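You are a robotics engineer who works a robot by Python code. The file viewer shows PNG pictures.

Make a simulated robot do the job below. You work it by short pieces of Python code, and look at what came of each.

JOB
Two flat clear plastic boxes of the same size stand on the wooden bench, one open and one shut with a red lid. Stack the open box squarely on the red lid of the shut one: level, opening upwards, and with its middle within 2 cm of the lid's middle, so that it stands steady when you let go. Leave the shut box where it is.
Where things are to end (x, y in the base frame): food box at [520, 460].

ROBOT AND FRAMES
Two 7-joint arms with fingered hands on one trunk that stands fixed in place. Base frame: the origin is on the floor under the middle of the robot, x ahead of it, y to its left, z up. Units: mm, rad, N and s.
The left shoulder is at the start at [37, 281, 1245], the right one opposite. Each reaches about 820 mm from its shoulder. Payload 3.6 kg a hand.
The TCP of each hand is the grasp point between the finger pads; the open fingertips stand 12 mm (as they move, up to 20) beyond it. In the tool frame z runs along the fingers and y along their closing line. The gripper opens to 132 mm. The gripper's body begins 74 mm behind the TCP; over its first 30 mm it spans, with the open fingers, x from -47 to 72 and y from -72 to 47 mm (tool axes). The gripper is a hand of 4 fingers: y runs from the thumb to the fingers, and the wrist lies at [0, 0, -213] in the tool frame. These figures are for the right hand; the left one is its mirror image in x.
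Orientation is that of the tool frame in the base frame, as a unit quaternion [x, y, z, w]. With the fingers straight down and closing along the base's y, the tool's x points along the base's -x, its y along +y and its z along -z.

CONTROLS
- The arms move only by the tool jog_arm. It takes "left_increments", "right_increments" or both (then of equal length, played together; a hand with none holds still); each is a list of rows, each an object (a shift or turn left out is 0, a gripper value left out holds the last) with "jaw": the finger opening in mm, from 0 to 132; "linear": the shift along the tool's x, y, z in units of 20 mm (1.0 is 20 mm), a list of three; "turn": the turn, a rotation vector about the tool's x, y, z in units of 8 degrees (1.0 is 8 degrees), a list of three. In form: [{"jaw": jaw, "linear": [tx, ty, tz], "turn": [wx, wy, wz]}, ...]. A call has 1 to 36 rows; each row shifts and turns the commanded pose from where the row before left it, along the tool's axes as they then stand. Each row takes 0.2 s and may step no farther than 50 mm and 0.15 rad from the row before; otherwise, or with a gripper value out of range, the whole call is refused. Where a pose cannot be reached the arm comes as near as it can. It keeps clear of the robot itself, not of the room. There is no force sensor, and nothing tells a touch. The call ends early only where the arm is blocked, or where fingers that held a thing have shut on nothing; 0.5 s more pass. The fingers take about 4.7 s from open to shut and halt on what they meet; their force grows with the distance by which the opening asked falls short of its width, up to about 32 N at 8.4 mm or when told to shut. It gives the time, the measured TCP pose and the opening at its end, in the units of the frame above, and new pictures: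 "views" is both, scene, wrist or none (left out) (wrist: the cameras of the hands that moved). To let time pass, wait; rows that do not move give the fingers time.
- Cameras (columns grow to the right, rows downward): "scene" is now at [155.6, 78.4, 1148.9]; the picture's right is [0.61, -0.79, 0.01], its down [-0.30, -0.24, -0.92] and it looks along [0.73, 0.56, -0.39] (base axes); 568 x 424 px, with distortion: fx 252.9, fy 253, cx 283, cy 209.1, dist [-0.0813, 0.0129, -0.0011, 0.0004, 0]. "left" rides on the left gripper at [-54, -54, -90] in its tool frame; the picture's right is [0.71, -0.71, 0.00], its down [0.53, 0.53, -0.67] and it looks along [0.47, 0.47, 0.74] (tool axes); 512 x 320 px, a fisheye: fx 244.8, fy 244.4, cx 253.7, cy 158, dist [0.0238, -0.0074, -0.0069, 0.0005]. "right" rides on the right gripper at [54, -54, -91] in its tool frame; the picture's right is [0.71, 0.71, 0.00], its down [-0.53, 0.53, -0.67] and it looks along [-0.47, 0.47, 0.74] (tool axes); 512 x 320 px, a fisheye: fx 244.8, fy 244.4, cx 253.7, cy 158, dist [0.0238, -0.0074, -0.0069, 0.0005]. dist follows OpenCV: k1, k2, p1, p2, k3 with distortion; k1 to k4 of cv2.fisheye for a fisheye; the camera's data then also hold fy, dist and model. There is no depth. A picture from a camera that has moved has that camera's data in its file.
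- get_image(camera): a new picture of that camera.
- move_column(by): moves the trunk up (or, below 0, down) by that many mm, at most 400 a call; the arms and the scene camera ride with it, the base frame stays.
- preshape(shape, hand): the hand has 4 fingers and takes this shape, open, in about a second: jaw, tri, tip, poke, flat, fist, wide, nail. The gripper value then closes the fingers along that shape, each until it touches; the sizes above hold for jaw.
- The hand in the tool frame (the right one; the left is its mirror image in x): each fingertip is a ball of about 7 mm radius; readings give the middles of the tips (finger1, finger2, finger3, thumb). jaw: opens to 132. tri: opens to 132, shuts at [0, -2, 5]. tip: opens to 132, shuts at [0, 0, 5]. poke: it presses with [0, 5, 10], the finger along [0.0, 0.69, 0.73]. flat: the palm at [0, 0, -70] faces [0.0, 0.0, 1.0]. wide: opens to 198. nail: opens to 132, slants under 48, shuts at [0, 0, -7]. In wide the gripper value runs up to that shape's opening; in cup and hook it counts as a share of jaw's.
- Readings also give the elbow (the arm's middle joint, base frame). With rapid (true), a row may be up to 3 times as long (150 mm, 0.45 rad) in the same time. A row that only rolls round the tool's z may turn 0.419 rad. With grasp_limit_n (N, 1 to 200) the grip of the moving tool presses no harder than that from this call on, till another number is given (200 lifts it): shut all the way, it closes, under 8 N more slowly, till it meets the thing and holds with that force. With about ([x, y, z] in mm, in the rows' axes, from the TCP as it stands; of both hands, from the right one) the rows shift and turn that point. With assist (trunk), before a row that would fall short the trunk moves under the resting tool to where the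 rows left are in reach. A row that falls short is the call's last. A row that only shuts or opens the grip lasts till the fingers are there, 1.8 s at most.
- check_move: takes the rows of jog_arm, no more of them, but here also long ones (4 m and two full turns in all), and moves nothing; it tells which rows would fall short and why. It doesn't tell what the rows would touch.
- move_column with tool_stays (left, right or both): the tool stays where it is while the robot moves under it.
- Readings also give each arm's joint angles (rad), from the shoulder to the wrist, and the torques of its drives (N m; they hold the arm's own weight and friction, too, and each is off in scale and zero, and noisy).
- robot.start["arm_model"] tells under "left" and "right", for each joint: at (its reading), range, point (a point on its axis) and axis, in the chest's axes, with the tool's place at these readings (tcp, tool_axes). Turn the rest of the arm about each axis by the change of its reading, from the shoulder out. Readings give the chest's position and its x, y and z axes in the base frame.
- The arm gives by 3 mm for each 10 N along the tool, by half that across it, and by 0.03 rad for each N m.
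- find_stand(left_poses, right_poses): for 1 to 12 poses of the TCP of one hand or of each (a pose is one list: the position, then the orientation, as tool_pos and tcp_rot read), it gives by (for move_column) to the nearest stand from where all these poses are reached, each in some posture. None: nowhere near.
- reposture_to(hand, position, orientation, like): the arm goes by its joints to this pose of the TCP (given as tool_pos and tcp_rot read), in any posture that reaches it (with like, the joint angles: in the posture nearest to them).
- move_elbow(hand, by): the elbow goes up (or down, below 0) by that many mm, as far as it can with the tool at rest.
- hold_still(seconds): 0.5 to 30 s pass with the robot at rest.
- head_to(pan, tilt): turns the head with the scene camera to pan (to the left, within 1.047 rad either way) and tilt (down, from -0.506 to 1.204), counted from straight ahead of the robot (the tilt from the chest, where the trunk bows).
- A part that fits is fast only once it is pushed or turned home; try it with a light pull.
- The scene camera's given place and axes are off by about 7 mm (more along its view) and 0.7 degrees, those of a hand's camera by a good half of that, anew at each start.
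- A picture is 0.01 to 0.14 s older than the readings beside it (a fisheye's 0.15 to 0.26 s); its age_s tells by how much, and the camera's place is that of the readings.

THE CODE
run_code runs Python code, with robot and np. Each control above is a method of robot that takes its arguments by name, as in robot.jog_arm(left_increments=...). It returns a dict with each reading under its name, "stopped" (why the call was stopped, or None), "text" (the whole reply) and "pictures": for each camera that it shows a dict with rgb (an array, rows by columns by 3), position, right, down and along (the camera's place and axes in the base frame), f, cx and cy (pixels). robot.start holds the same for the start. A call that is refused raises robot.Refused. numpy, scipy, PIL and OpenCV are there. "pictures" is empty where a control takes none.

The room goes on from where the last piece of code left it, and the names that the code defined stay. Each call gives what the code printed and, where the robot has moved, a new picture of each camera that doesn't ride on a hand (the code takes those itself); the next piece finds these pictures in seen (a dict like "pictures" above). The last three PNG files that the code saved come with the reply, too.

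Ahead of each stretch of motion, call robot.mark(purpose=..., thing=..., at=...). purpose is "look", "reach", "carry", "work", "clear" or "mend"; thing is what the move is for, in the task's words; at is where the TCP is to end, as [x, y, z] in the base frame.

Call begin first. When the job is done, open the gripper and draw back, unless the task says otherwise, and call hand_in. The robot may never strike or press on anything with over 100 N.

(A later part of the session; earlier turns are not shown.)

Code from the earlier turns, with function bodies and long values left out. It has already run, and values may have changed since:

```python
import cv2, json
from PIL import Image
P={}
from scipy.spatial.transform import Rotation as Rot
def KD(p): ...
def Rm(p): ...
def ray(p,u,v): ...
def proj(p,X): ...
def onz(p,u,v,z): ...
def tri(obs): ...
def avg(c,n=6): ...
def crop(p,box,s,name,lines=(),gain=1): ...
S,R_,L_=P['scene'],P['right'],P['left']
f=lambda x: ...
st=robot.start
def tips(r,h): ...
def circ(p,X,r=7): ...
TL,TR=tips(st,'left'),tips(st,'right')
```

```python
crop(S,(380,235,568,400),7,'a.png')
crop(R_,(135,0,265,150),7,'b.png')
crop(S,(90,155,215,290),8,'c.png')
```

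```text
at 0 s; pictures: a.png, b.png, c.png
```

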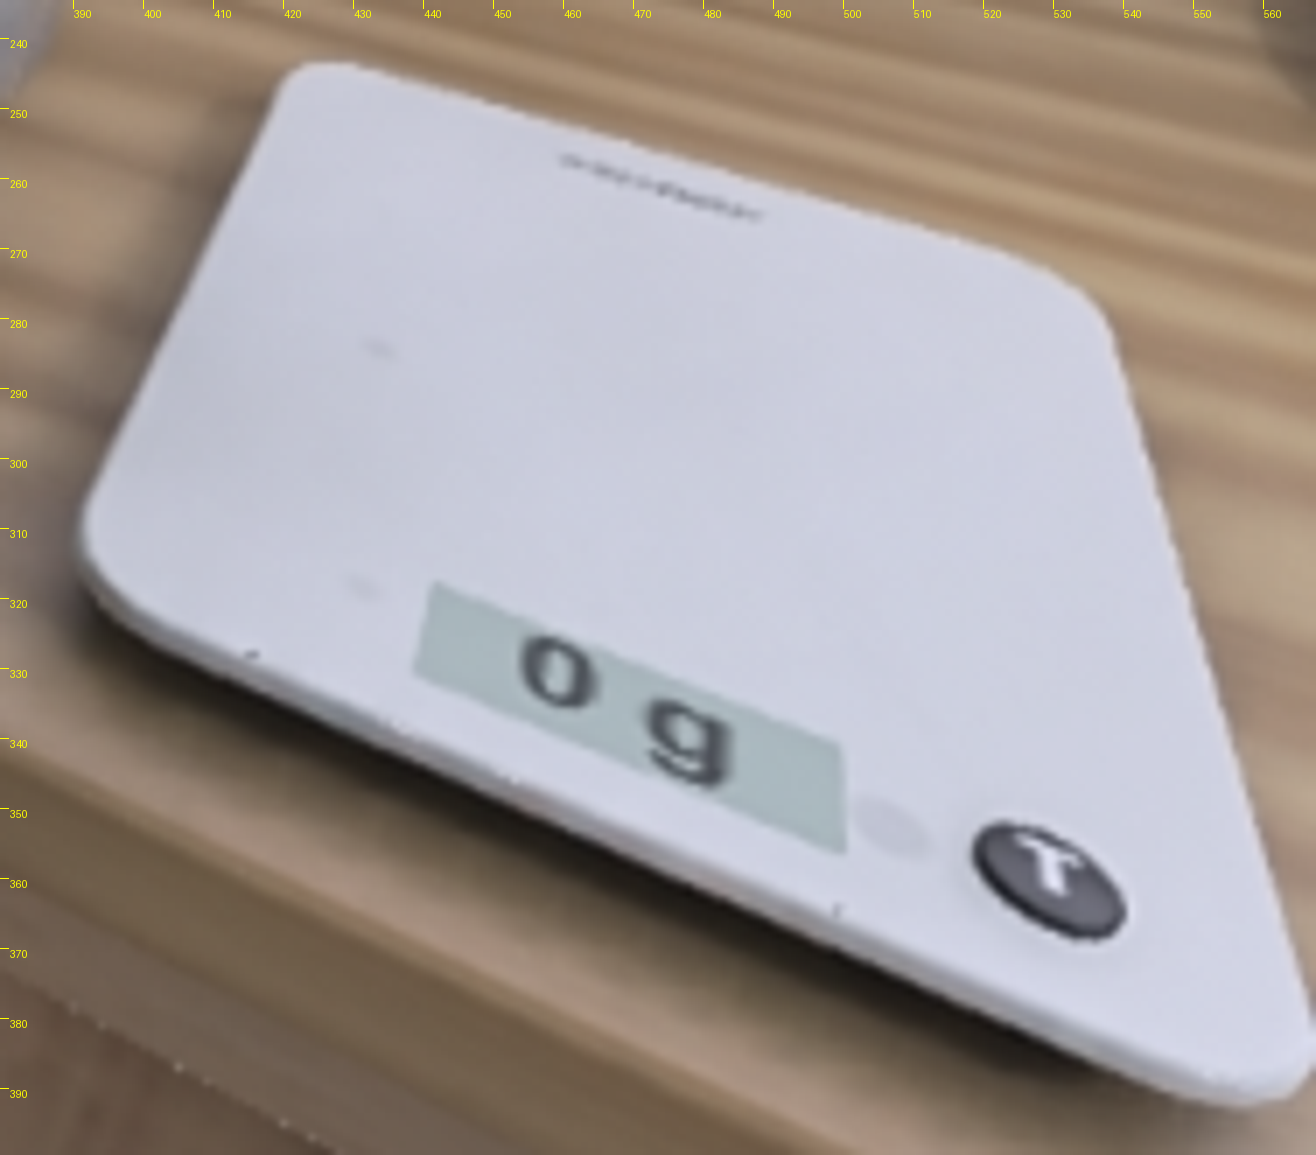

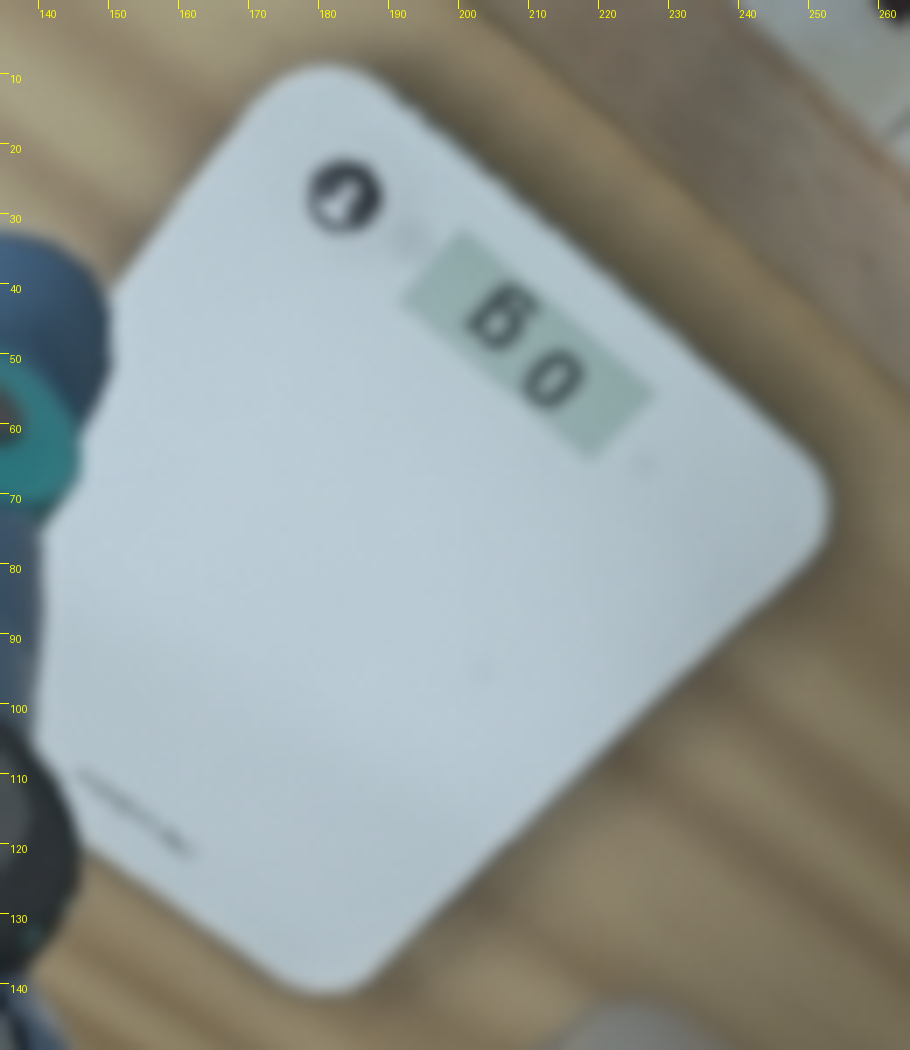

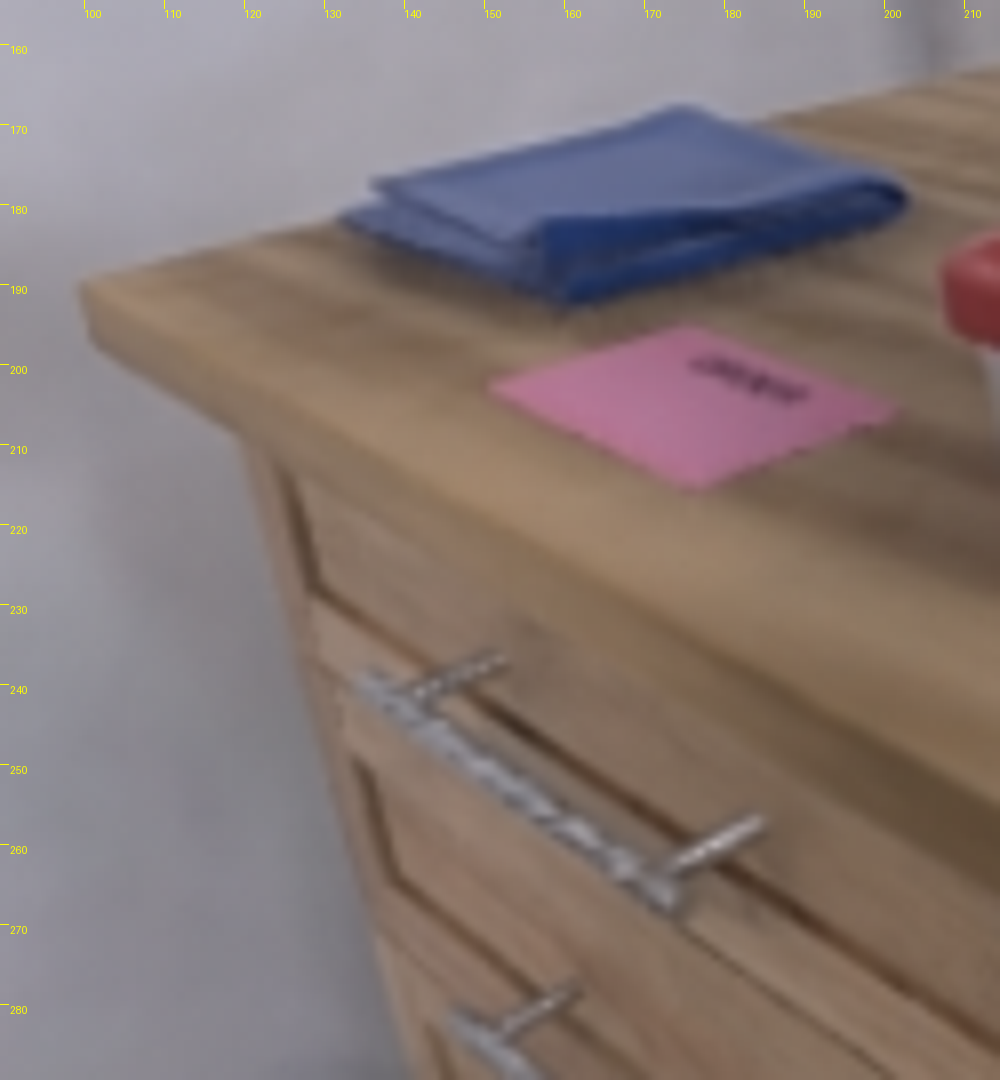

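```python
from scipy.optimize import least_squares
from scipy.spatial import ConvexHull
def cp(x0,y0,s): return lambda pts:(np.array(pts,float)/s+[x0-.5,y0-.5])
sA=cp(195,160,7); rB=cp(180,130,8); lC=cp(20,0,8); sT=cp(95,85,10); sT2=cp(390,0,8); rF=cp(0,0,3); sS=cp(380,235,7); rS=cp(135,0,7); sN=cp(90,155,8)
def adj(p,d):
    q=dict(p); R=Rm(p); q['position']=p['position']+R@d[:3]; R2=R@Rot.from_rotvec(np.radians(d[3:])).as_matrix()
    q['right'],q['down'],q['along']=R2.T; return q
def rr(cx,cy,yaw,L,W,r,z,n=8):
    pts=[]
    for k,(sx,sy) in enumerate([(1,1),(-1,1),(-1,-1),(1,-1)]):
        t=np.linspace(k*np.pi/2,(k+1)*np.pi/2,n)
        pts.append(np.stack([sx*(W/2-r)+r*np.cos(t),sy*(L/2-r)+r*np.sin(t)],1))
    a=np.vstack(pts+[pts[0][:1]]); c,s=np.cos(np.radians(yaw)),np.sin(np.radians(yaw))
    return np.c_[cx+c*a[:,0]-s*a[:,1],cy+s*a[:,0]+c*a[:,1],np.full(len(a),z)]
def hulld(p,X,pts):
    e=ConvexHull(proj(p,X)).equations; return (pts@e[:,:2].T+e[:,2]).max(1)
known=[('s',TL[2],sT([203,372])),('s',TL[1],sT([565,307])),('s',TL[3],sT([1275,357])),('s',TR[1],sT2([220,75])),('s',TR[2],sT2([1255,205])),
       ('r',TL[2],rF([1351,590])),('r',TL[1],rF([1258,708])),
       ('r',TR[0],rF([1134,153])),('r',TR[1],rF([994,614])),('r',TR[2],rF([534,613])),('r',TR[3],rF([400,147]))]
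matches=[(('s',sS([433,579])),('r',rS([592,464]))),(('s',sS([412,672])),('r',rS([658,394]))),(('s',sS([841,744])),('r',rS([396,299]))),(('s',sS([848,857])),('r',rS([463,226]))),
 (('s',sS([1049,878])),('r',rS([345,197]))),(('s',sS([380,348])),('r',rS([482,671]))),(('s',sS([558,158])),('r',rS([193,858]))),(('s',sS([765,218])),('r',rS([78,772]))),
 (('s',sA([668,175])),('r',rB([680,842]))),(('s',sA([785,205])),('r',rB([575,786]))),(('s',sA([645,274])),('r',rB([767,676]))),
 (('s',sN([688,322])),('l',lC([343,1000]))),(('s',sN([908,412])),('l',lC([478,615])))]
sil={'open':[('s',sA([[797,312],[850,272],[900,244],[960,244],[1100,276],[1250,314],[1380,350],[1422,385],[1398,430],[1345,570],[1310,618],[1260,634],[1200,626],[1050,576],[900,524],[835,492]])),
            ('r',rB([[360,102],[420,118],[560,218],[690,315],[752,480],[735,525],[660,575],[580,610],[520,604],[350,505],[190,407],[152,350],[240,170],[300,122]]))],
     'orim':[('s',sA([[1000,394],[1200,448],[1310,466]])),('r',rB([[220,262],[330,200],[400,212],[550,315]]))],
     'lid':[('s',sA([[88,205],[130,178],[200,148],[275,136],[340,147],[450,173],[570,205],[608,240],[92,245],[115,265],[250,311],[370,350],[430,356]])),
            ('l',lC([[226,0],[180,130],[135,270],[130,350],[175,460],[280,545],[380,610],[440,620],[500,590],[560,525],[630,390],[740,185],[850,0]])),
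            ('r',rB([[895,615],[910,665],[1000,728],[1100,792],[1130,476],[1175,492]]))],
     'shut':[('s',sA([[160,393],[250,432],[370,481],[430,491],[490,478],[555,430]])),('r',rB([[935,458],[1000,412],[1080,382],[1125,397],[1200,462]]))]}
names=['z0','H','L','W','r','Lb','Wb','rb','ox','oy','oyaw','sx','sy','syaw','Hl','Ll','Wl','rl','hl']
x0=[910,55,160,95,18,140,80,15,590,260,0,520,460,0,60,165,100,20,15]
def shapes(m):
    return dict(orim=rr(m['ox'],m['oy'],m['oyaw'],m['L'],m['W'],m['r'],m['z0']+m['H']),orim2=rr(m['ox'],m['oy'],m['oyaw'],m['L'],m['W'],m['r'],m['z0']+m['H']-2),
      obot=rr(m['ox'],m['oy'],m['oyaw'],m['Lb'],m['Wb'],m['rb'],m['z0']),sbot=rr(m['sx'],m['sy'],m['syaw'],m['Lb'],m['Wb'],m['rb'],m['z0']),
      ltop=rr(m['sx'],m['sy'],m['syaw'],m['Ll'],m['Wl'],m['rl'],m['z0']+m['Hl']),lbot=rr(m['sx'],m['sy'],m['syaw'],m['Ll'],m['Wl'],m['rl'],m['z0']+m['Hl']-m['hl']))
groups={'open':['orim','orim2','obot'],'orim':['orim','orim2'],'obot':['obot'],'lid':['ltop','lbot'],'shut':['sbot']}
cams={'s':(S,0),'r':(R_,1),'l':(L_,2)}
def unpack(x):
    m=dict(zip(names,x[18:])); C={k:adj(p,x[6*i:6*i+6]) for k,(p,i) in cams.items()}; return m,C
def res(x):
    m,C=unpack(x); out=[x[:6]/[5,5,8,.6,.6,.6],x[6:12]/[3,3,4,.4,.4,.4],x[12:18]/[3,3,4,.4,.4,.4]]
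    for c,X,uv in known: out.append((proj(C[c],X)[0]-uv)/(0.7+250/np.linalg.norm(X-C[c]['position'])))
    for mm in matches:
        X,_=tri([(C[c],*uv) for c,uv in mm])
        for c,uv in mm: out.append((proj(C[c],X)[0]-uv)/.5)
        if mm[1][0]=='l': out.append([(X[2]-m['z0'])/1.])
    sh=shapes(m)
    for g,l in sil.items():
        X=np.vstack([sh[k] for k in groups[g]])
        for c,pts in l: out.append(hulld(C[c],X,pts)/.6)
    out.append([(m['r']-18)/8,(m['rb']-15)/8,(m['rl']-20)/8])
    return np.concatenate(out)
sol=least_squares(res,np.r_[np.zeros(18),x0],loss='soft_l1',diff_step=None)
m,C=unpack(sol.x); sd=np.sqrt(np.diag(np.linalg.inv(sol.jac.T@sol.jac)))
print(sol.cost,len(sol.fun),sol.x[:18].reshape(3,6)); print({k:(round(v,1),round(s,1)) for (k,v),s in zip(m.items(),sd[18:].tolist())})
sh=shapes(m); ln=[(v,'lime') for v in sh.values()]
crop(C['s'],(195,160,415,265),7,'a.png',ln);crop(C['r'],(180,130,360,245),8,'b.png',ln);crop(C['l'],(0,0,512,320),3,'c.png',ln+[(circ(C['l'],t),'red') for t in TL])
```

```text
23.390576499392857 177 [[ 5.49  0.48 -1.85 -1.01  0.41  0.51]
 [-1.33 -0.45 -1.63 -0.26  0.13 -0.13]
 [ 2.46 -0.08  5.9  -0.27 -0.16  0.21]]
{'z0': (np.float64(900.1), 3.9), 'H': (np.float64(55.7), 1.3), 'L': (np.float64(162.4), 2.4), 'W': (np.float64(90.4), 2.0), 'r': (np.float64(25.0), 2.8), 'Lb': (np.float64(145.7), 2.7), 'Wb': (np.float64(73.0), 2.6), 'rb': (np.float64(25.3), 3.2), 'ox': (np.float64(594.5), 4.3), 'oy': (np.float64(236.1), 2.3), 'oyaw': (np.float64(-0.1), 0.8), 'sx': (np.float64(523.2), 3.5), 'sy': (np.float64(458.9), 4.5), 'syaw': (np.float64(0.4), 0.7), 'Hl': (np.float64(64.5), 1.4), 'Ll': (np.float64(167.1), 3.7), 'Wl': (np.float64(97.3), 2.4), 'rl': (np.float64(29.7), 3.0), 'hl': (np.float64(15.1), 1.5)}
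at 0 s; pictures: a.png, b.png, c.png
```

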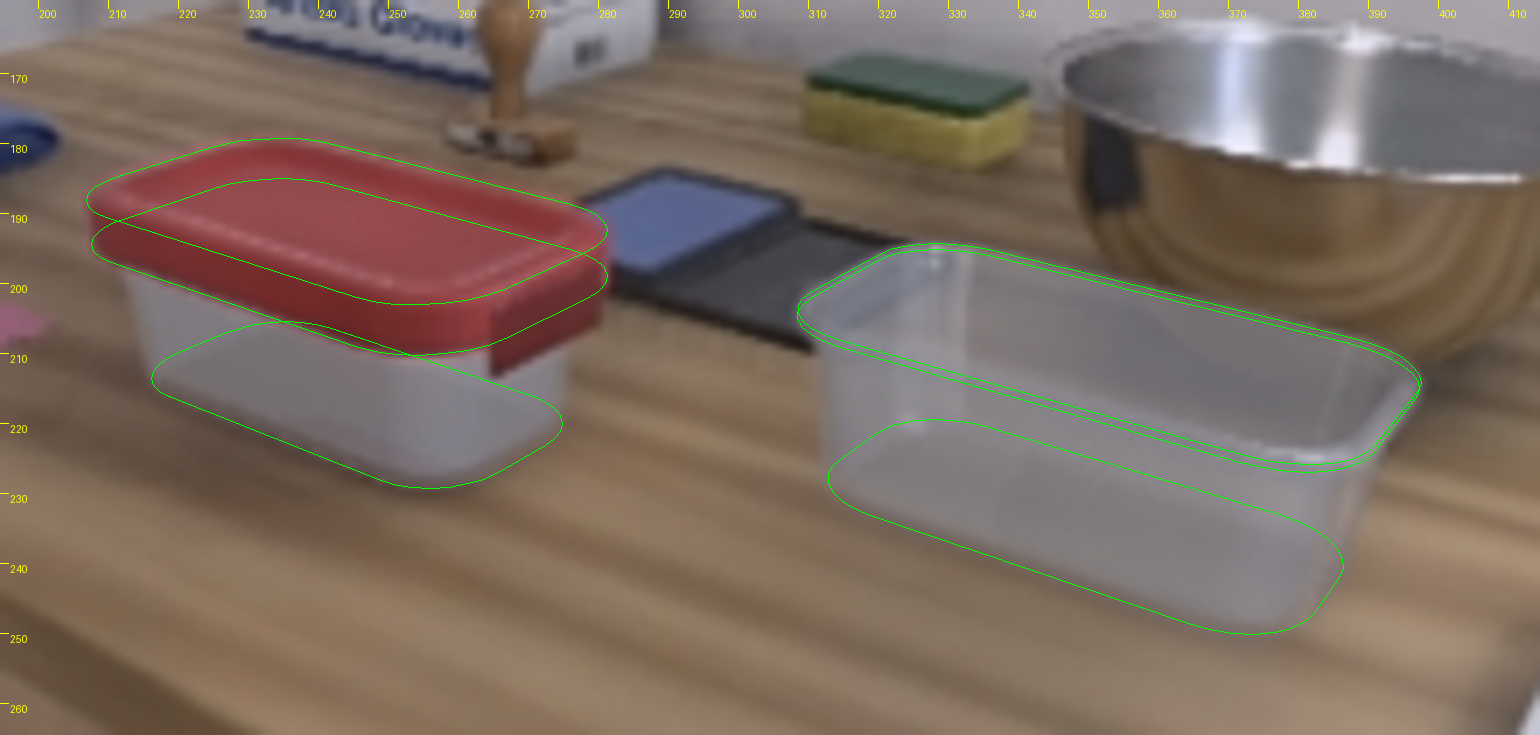

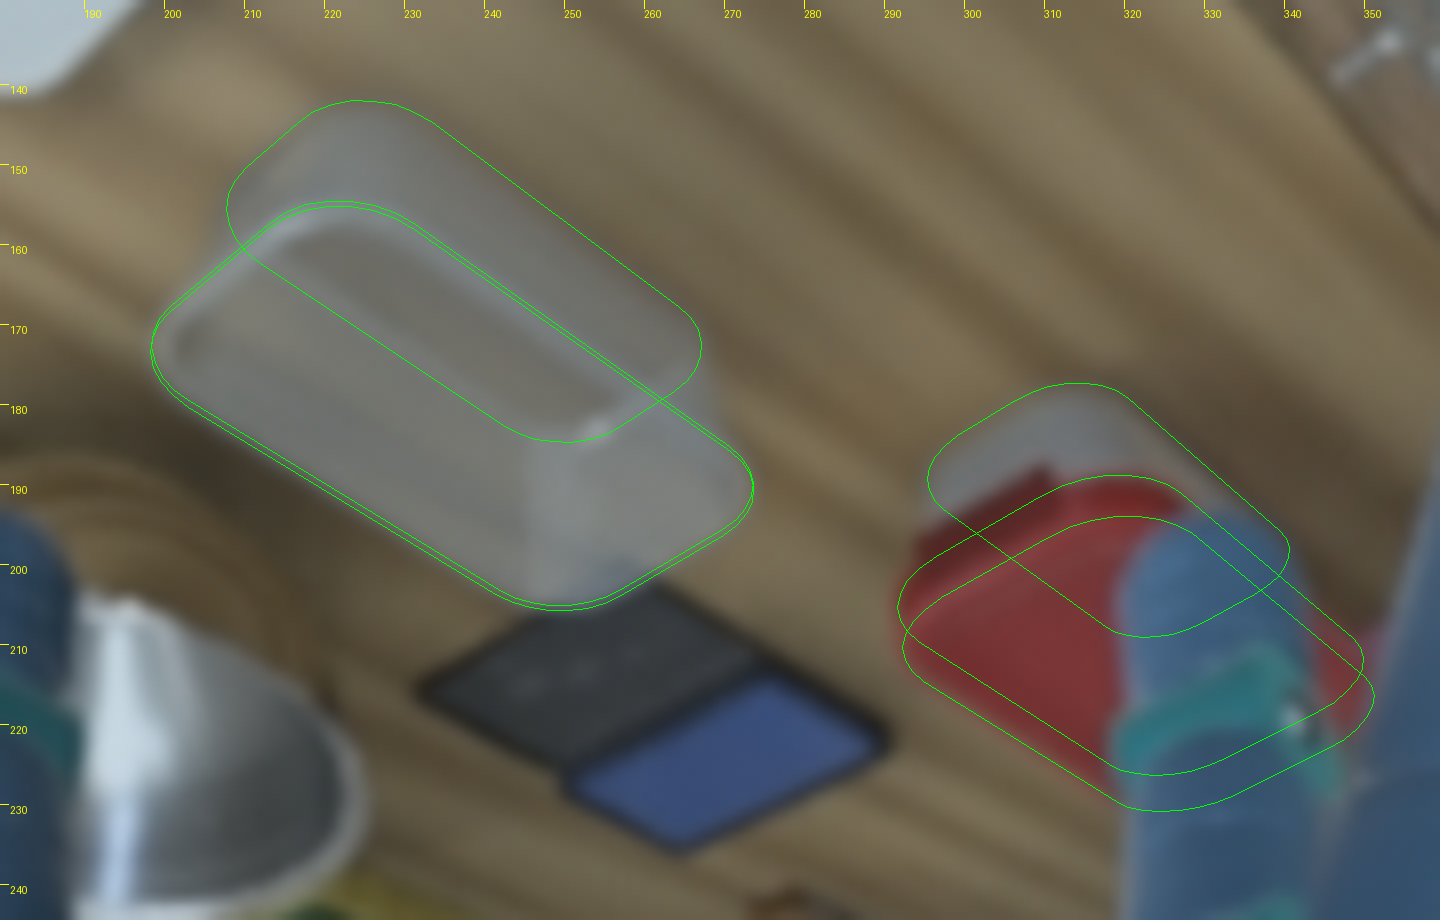

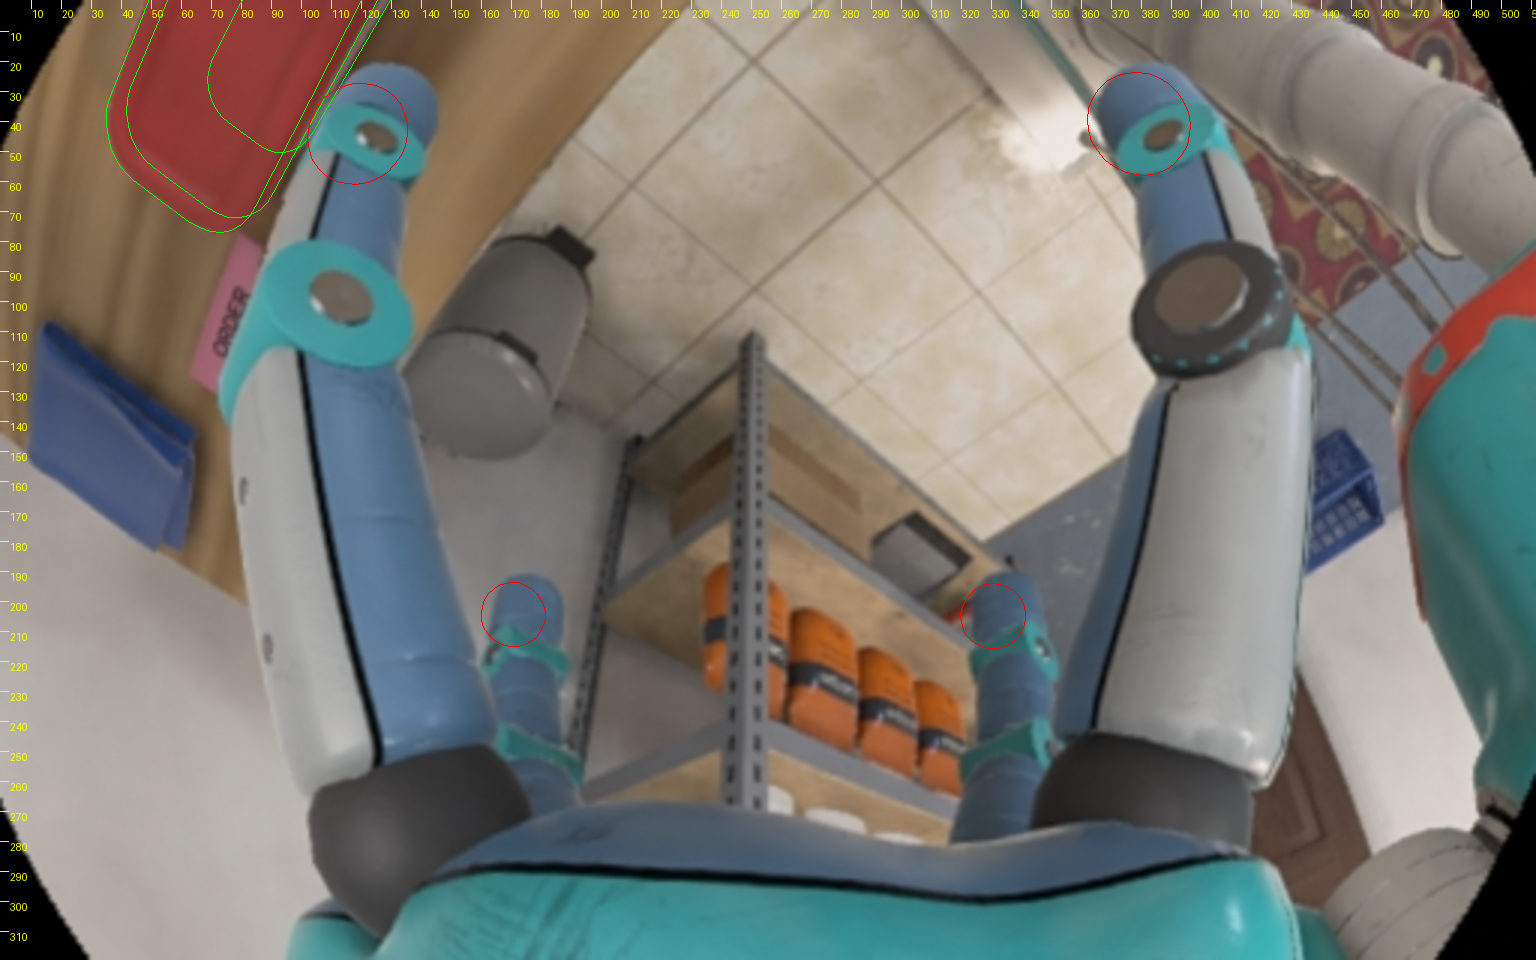

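```python
sF=cp(0,0,3)
bs=sF([[1033,508],[1070,491],[1150,489],[1240,505],[1289,535],[1260,553],[1200,557],[1100,543],[1050,527]]); br=rF([[678,685],[660,725],[610,738],[575,738],[655,650],[610,622]])
def rb(x):
    t=np.linspace(0,2*np.pi,60);X=np.c_[x[0]+x[3]*np.cos(t),x[1]+x[3]*np.sin(t),np.full(60,x[2])]
    return np.r_[hulld(C['s'],X,bs),hulld(C['r'],X,br)]
b=least_squares(rb,[760,230,980,100]);print('bowl',b.x,b.cost)
for uv in [(415,105),(362,217),(349,311),(345,365),(345,332)]:
    d=ray(C['s'],*sF(uv)); X=C['s']['position']+d*(356-C['s']['position'][1])/d[1]; print(X-np.array(st['left_tool_pos']))
Rdown=Rot.from_quat([0,1,0,0])
Rg=Rot.from_euler('z',-45,degrees=True)*Rdown
def rows_for(p0,R0,ps,Rs,jaws=None):
    rows=[];p=np.array(p0,float);R=R0
    for i,(q,Q) in enumerate(zip(ps,Rs)):
        row={'linear':(R.inv().apply(q-p)/20).round(4).tolist(),'turn':(np.degrees((R.inv()*Q).as_rotvec())/8).round(4).tolist()}
        if jaws is not None: row['jaw']=float(jaws[i])
        rows.append(row);p=np.array(q);R=Q
    return rows
def bez(ctrl,n):
    from scipy.special import comb
    ctrl=np.array(ctrl,float);k=len(ctrl)-1;t=np.linspace(0,1,400)[:,None]
    B=sum(comb(k,i)*t**i*(1-t)**(k-i)*ctrl[i] for i in range(k+1))
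    s=np.r_[0,np.cumsum(np.linalg.norm(np.diff(B,axis=0),axis=1))];u=np.arange(1,n+1)/n;e=3*u**2-2*u**3
    return np.stack([np.interp(e*s[-1],s,B[:,j]) for j in range(3)],1),e
def plan(r,ctrl,R1,n,jaw=None):
    p0=np.array(r['left_tool_pos']);R0=Rot.from_quat(r['left_tcp_rot'])
    ps,e=bez([p0]+ctrl,n);w=(R0.inv()*R1).as_rotvec()
    return rows_for(p0,R0,ps,[R0*Rot.from_rotvec(w*a) for a in e],None if jaw is None else [jaw]*n)
p0=np.array(st['left_tool_pos']);R0=Rot.from_quat(st['left_tcp_rot'])
way=np.array([[594,236,1030],[594,236,950],[594,236,1050],[523,459,1050],[523,459,1008],[523,459,1110],[430,430,1140]],float)
print(robot.check_move(left_increments=rows_for(p0,R0,way,[Rg]*len(way)))['text'])
```

```text
bowl [775.49 231.48 990.21  99.85] 1.358596209714161
[-34.71   0.2   75.67]
[-57.79   0.2   40.99]
[-67.39   0.2   12.81]
[-72.08   0.2   -3.68]
[-69.94   0.2    6.47]
every row is in reach
left fingertips at the last pose, as now bent (base frame): [[481.0, 376.0, 1136.0], [481.0, 479.0, 1136.0], [378.0, 479.0, 1136.0], [377.0, 376.0, 1136.0]]
at 0 s; pictures: scene
```

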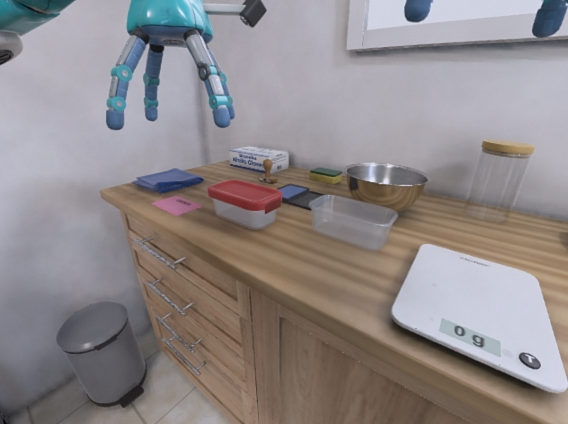

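```python
robot.mark(purpose='reach',thing='open box',at=[594,236,951])
r=robot.preshape(shape='wide',hand='left'); print(r['left_fingertips'],r['left_width'],r['left_tool_pos'])
r1=robot.jog_arm(left_increments=plan(r,[[470,290,1135],[594,236,1110],[594,236,1005]],Rg,14,jaw=172))
print(r1['text'])
P1={c:avg(c,4) for c in ['scene','right','left']}
D=sol.x[:18].reshape(3,6)
def show(PP,r,ln,sbox=(195,100,435,270),rbox=(150,120,370,270)):
    T=tips(r,'left')
    q=adj(PP['scene'],D[0]);crop(q,sbox,6,'a.png',ln+[(circ(q,t),'red') for t in T])
    q=adj(PP['right'],D[1]);crop(q,rbox,6,'b.png',ln+[(circ(q,t),'red') for t in T])
    q=adj(PP['left'],D[2]);crop(q,(0,0,512,320),3,'c.png',ln+[(circ(q,t),'red') for t in T])
show(P1,r1,ln)
```

```text
[[-103.8, 0.5, -16.4], [-0.2, 103.8, -17.0], [103.3, -0.3, -17.2], [-0.1, -102.9, -17.0]] 195.5 [329.9, 356.0, 1135.7]
time_s: 4.7
left_tool_pos: [593.1, 235.0, 1004.9]
left_tcp_rot: [0.382, 0.924, 0.002, -0.001]
left_width: 171.4
left_shape: wide
left_fingertips: [[-92.0, 0.5, -7.0], [0.6, 92.1, -7.3], [92.1, 0.0, -6.7], [0.0, -91.3, -7.8]]
left_joint angles: [1.372, 0.616, -1.166, 0.99, -1.696, 1.576, -1.728]
left_joint torques: [17.02, 3.89, 5.69, 1.29, 0.16, -0.04, 0.09]
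left_elbow: [345.2, 361.2, 1223.5]
right_tool_pos: [352.6, 45.5, 1209.2]
right_tcp_rot: [0.001, 1.0, -0.002, 0.001]
right_width: 131.7
right_shape: jaw
right_fingertips: [[72.1, -0.1, 4.9], [0.5, 71.9, 5.0], [-71.5, -0.4, 5.8], [0.9, -73.1, 4.9]]
right_joint angles: [1.71, 0.319, -0.883, 1.599, 1.719, -1.943, 0.106]
right_joint torques: [13.11, 4.3, 5.34, -0.6, 0.05, -0.06, 0.0]
right_elbow: [348.9, -239.7, 1310.7]
left joints allow a turn about the tool's z of: [1.222, -4.712]
trunk travel left (down, up): [-514.0, 161.0]
chest position: [3.1, 19.4, 1239.8]
chest axes: [[1.0, -0.0004, -0.009], [0.0003, 0.9999, -0.0148], [0.0091, 0.0148, 0.9998]]
head pan, tilt: [0.66, 0.387]
at 5 s; pictures: scene, a.png, b.png, c.png
```

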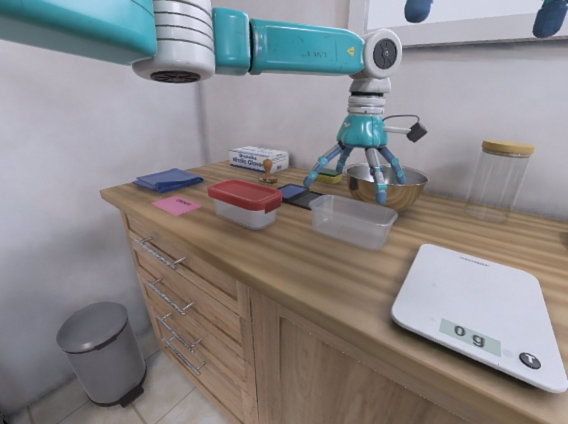

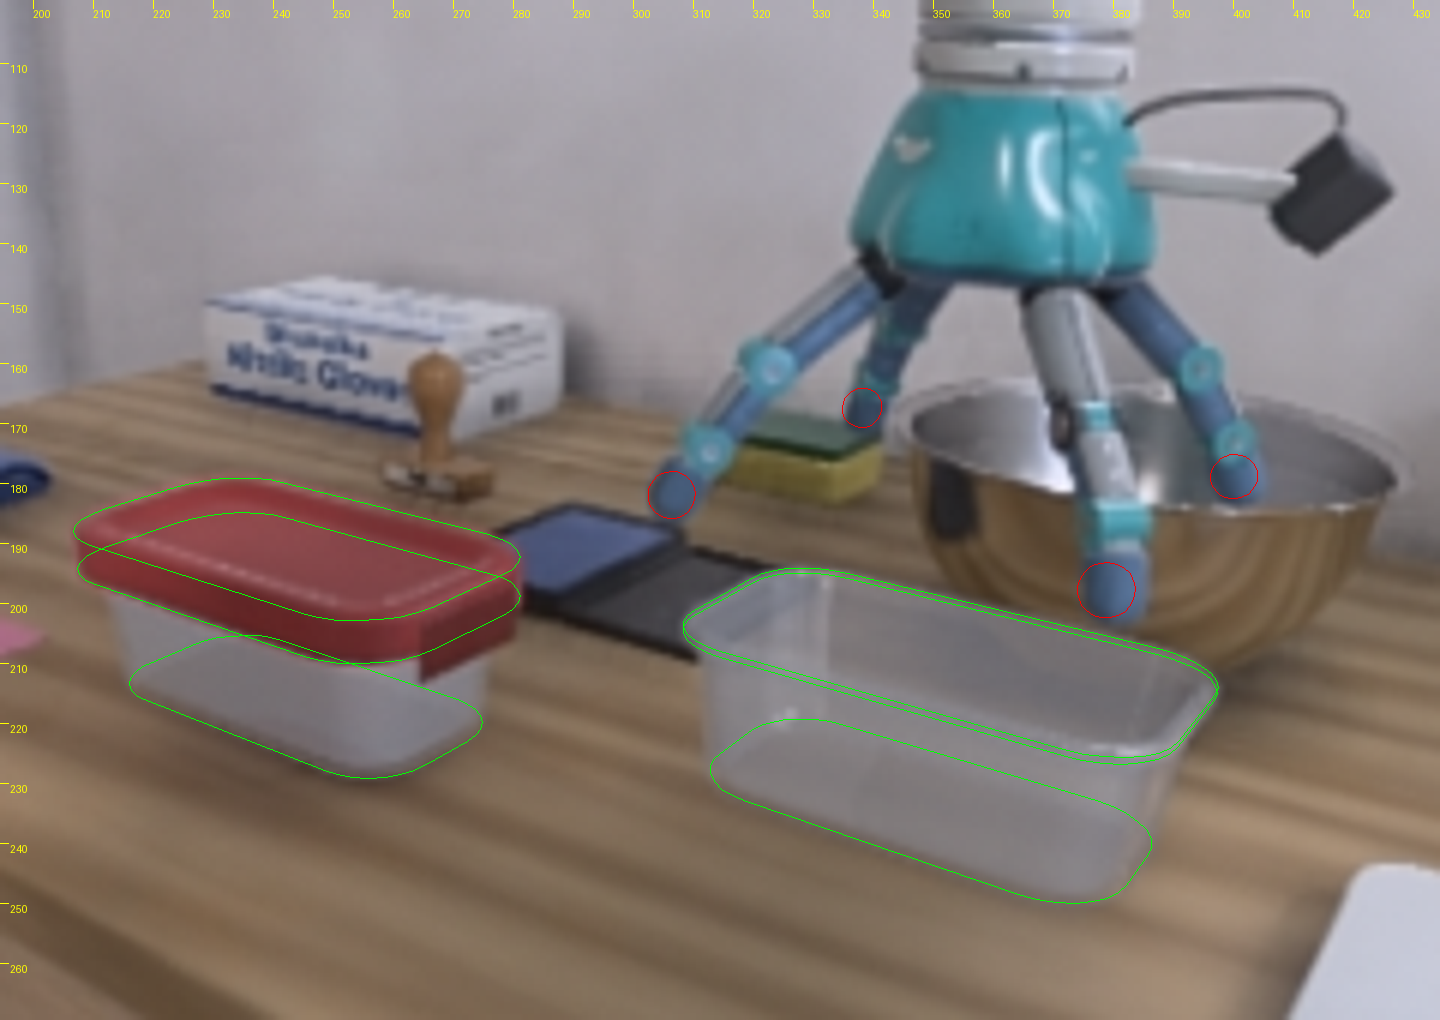

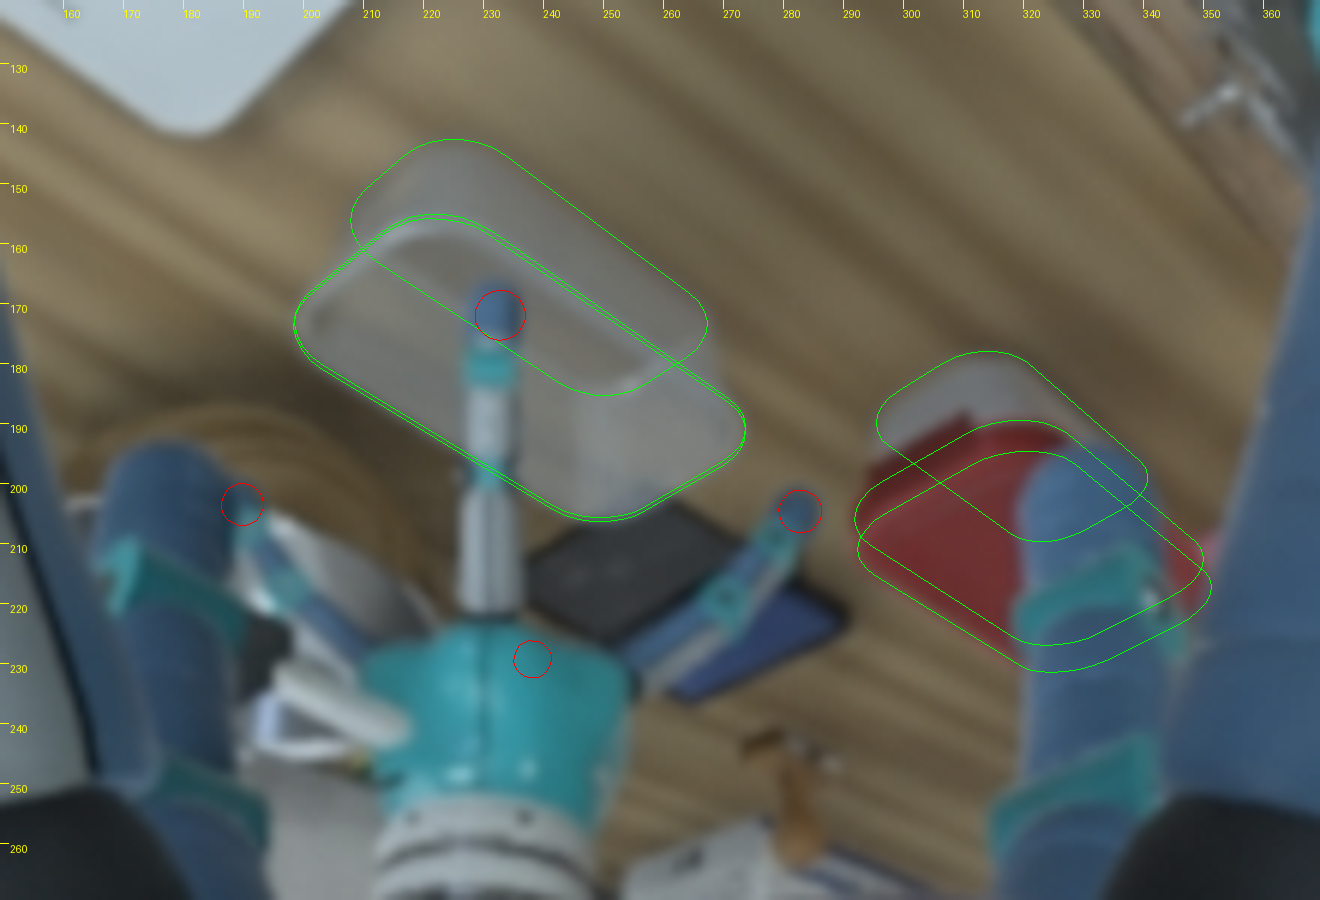

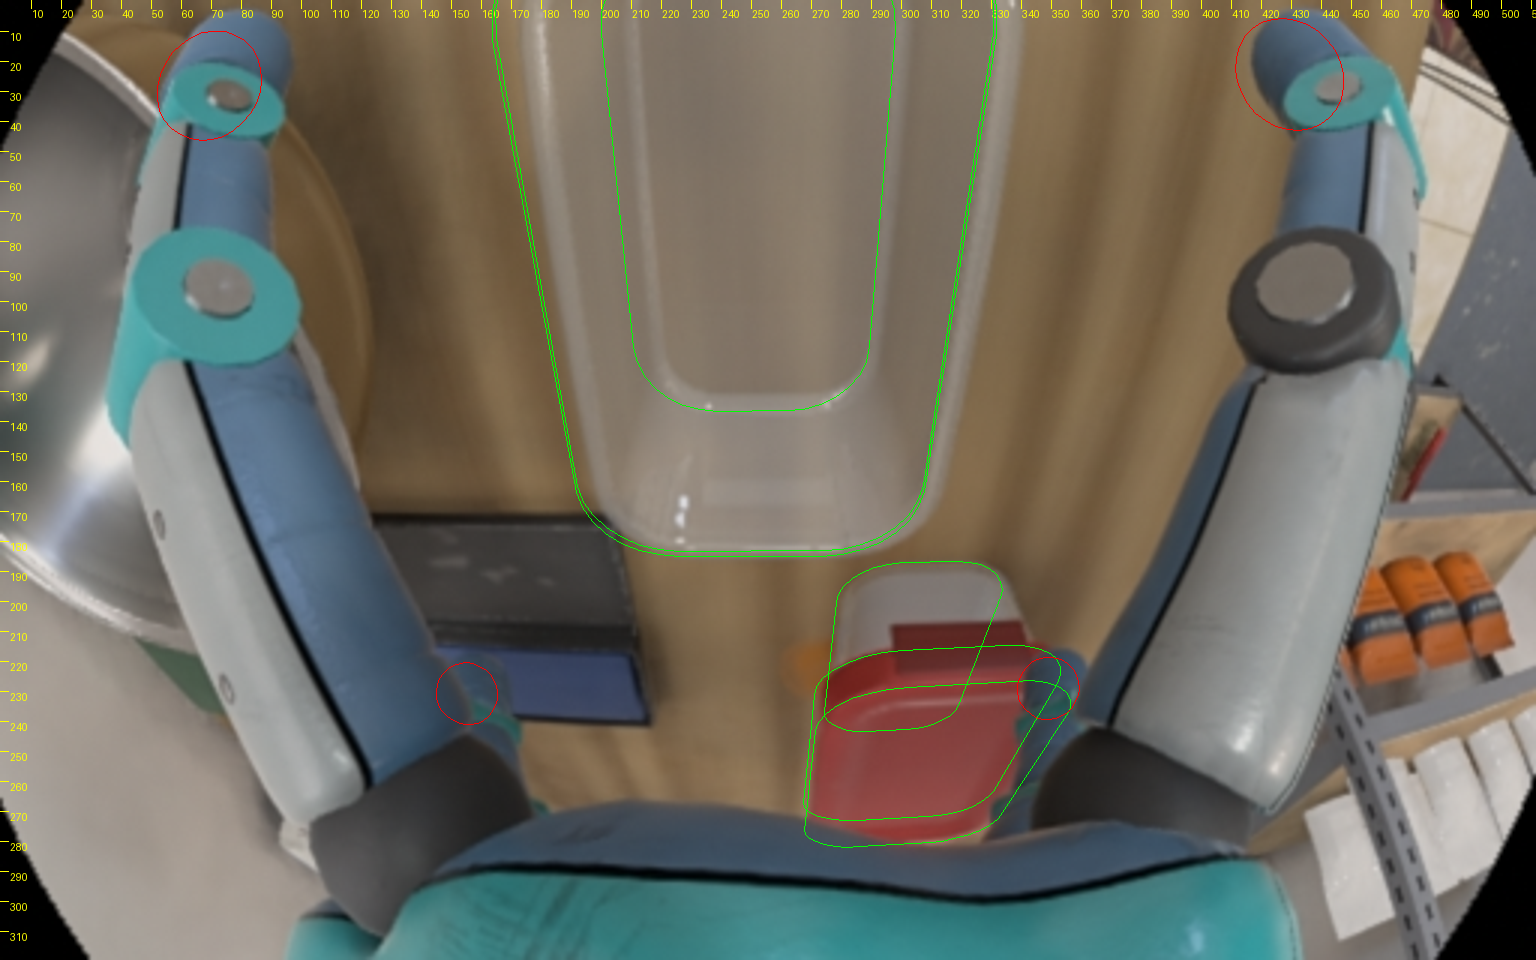

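```python
cams.update({'l1':(P1['left'],2),'s1':(P1['scene'],0),'r1':(P1['right'],1)})
T1=tips(r1,'left'); sG=cp(195,100,6); rG=cp(150,120,6)
known+=[('s1',T1[2],sG([673,494])),('s1',T1[3],sG([1114,593])),('s1',T1[0],sG([1238,478])),('s1',T1[1],sG([864,410])),('r1',T1[3],rG([495,308])),('r1',T1[2],rG([798,512])),
 ('l',TL[0],rF([385,113])),('l',TL[3],rF([1148,113])),('l',TL[1],rF([527,606])),('l',TL[2],rF([1007,603])),('l1',T1[0],rF([237,62])),('l1',T1[3],rF([1304,62]))]
sil['orim']+=[('l1',rF([[520,10],[541,200],[567,360],[597,497],[635,538],[700,556],[800,556],[880,546],[930,508],[963,380],[1000,190],[1024,20]]))]
sil['shut']+=[('l1',rF([[850,583],[890,570],[950,568],[998,576]]))]
sil['lid']+=[('l1',rF([[822,690],[850,660],[885,651],[815,750],[812,812],[905,845]]))]
matches+=[(('r',rB([680,842])),('r',rB([680,842])))][:0]
sol=least_squares(res,sol.x,loss='soft_l1')
def report():
    global m,C,D,sh,ln
    m,C=unpack(sol.x); sd=np.sqrt(np.diag(np.linalg.inv(sol.jac.T@sol.jac)));D=sol.x[:18].reshape(3,6)
    print(sol.cost,len(sol.fun),D); print({k:(round(float(v),1),round(s,1)) for (k,v),s in zip(m.items(),sd[18:].tolist())})
    sh=shapes(m); ln=[(v,'lime') for v in sh.values()]
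report()
show(P1,r1,ln)
crop(C['l1'],(240,170,380,295),9,'b.png')
```

```text
35.49844167308852 223 [[ 5.16  1.26 -1.26 -0.76  0.33  0.57]
 [-1.77 -1.08 -1.02 -0.46  0.35  0.07]
 [-1.31  2.44  5.46 -0.13  0.11  0.24]]
{'z0': (902.6, 1.3), 'H': (55.0, 1.1), 'L': (163.3, 1.3), 'W': (91.7, 0.6), 'r': (29.2, 1.2), 'Lb': (144.2, 2.0), 'Wb': (74.2, 2.4), 'rb': (23.5, 2.9), 'ox': (592.8, 0.7), 'oy': (236.8, 0.8), 'oyaw': (-0.4, 0.3), 'sx': (523.7, 1.0), 'sy': (460.9, 1.4), 'syaw': (0.8, 0.5), 'Hl': (64.1, 1.2), 'Ll': (166.5, 2.7), 'Wl': (95.2, 1.0), 'rl': (27.4, 2.6), 'hl': (16.9, 1.1)}
at 5 s; pictures: a.png, c.png, b.png
```

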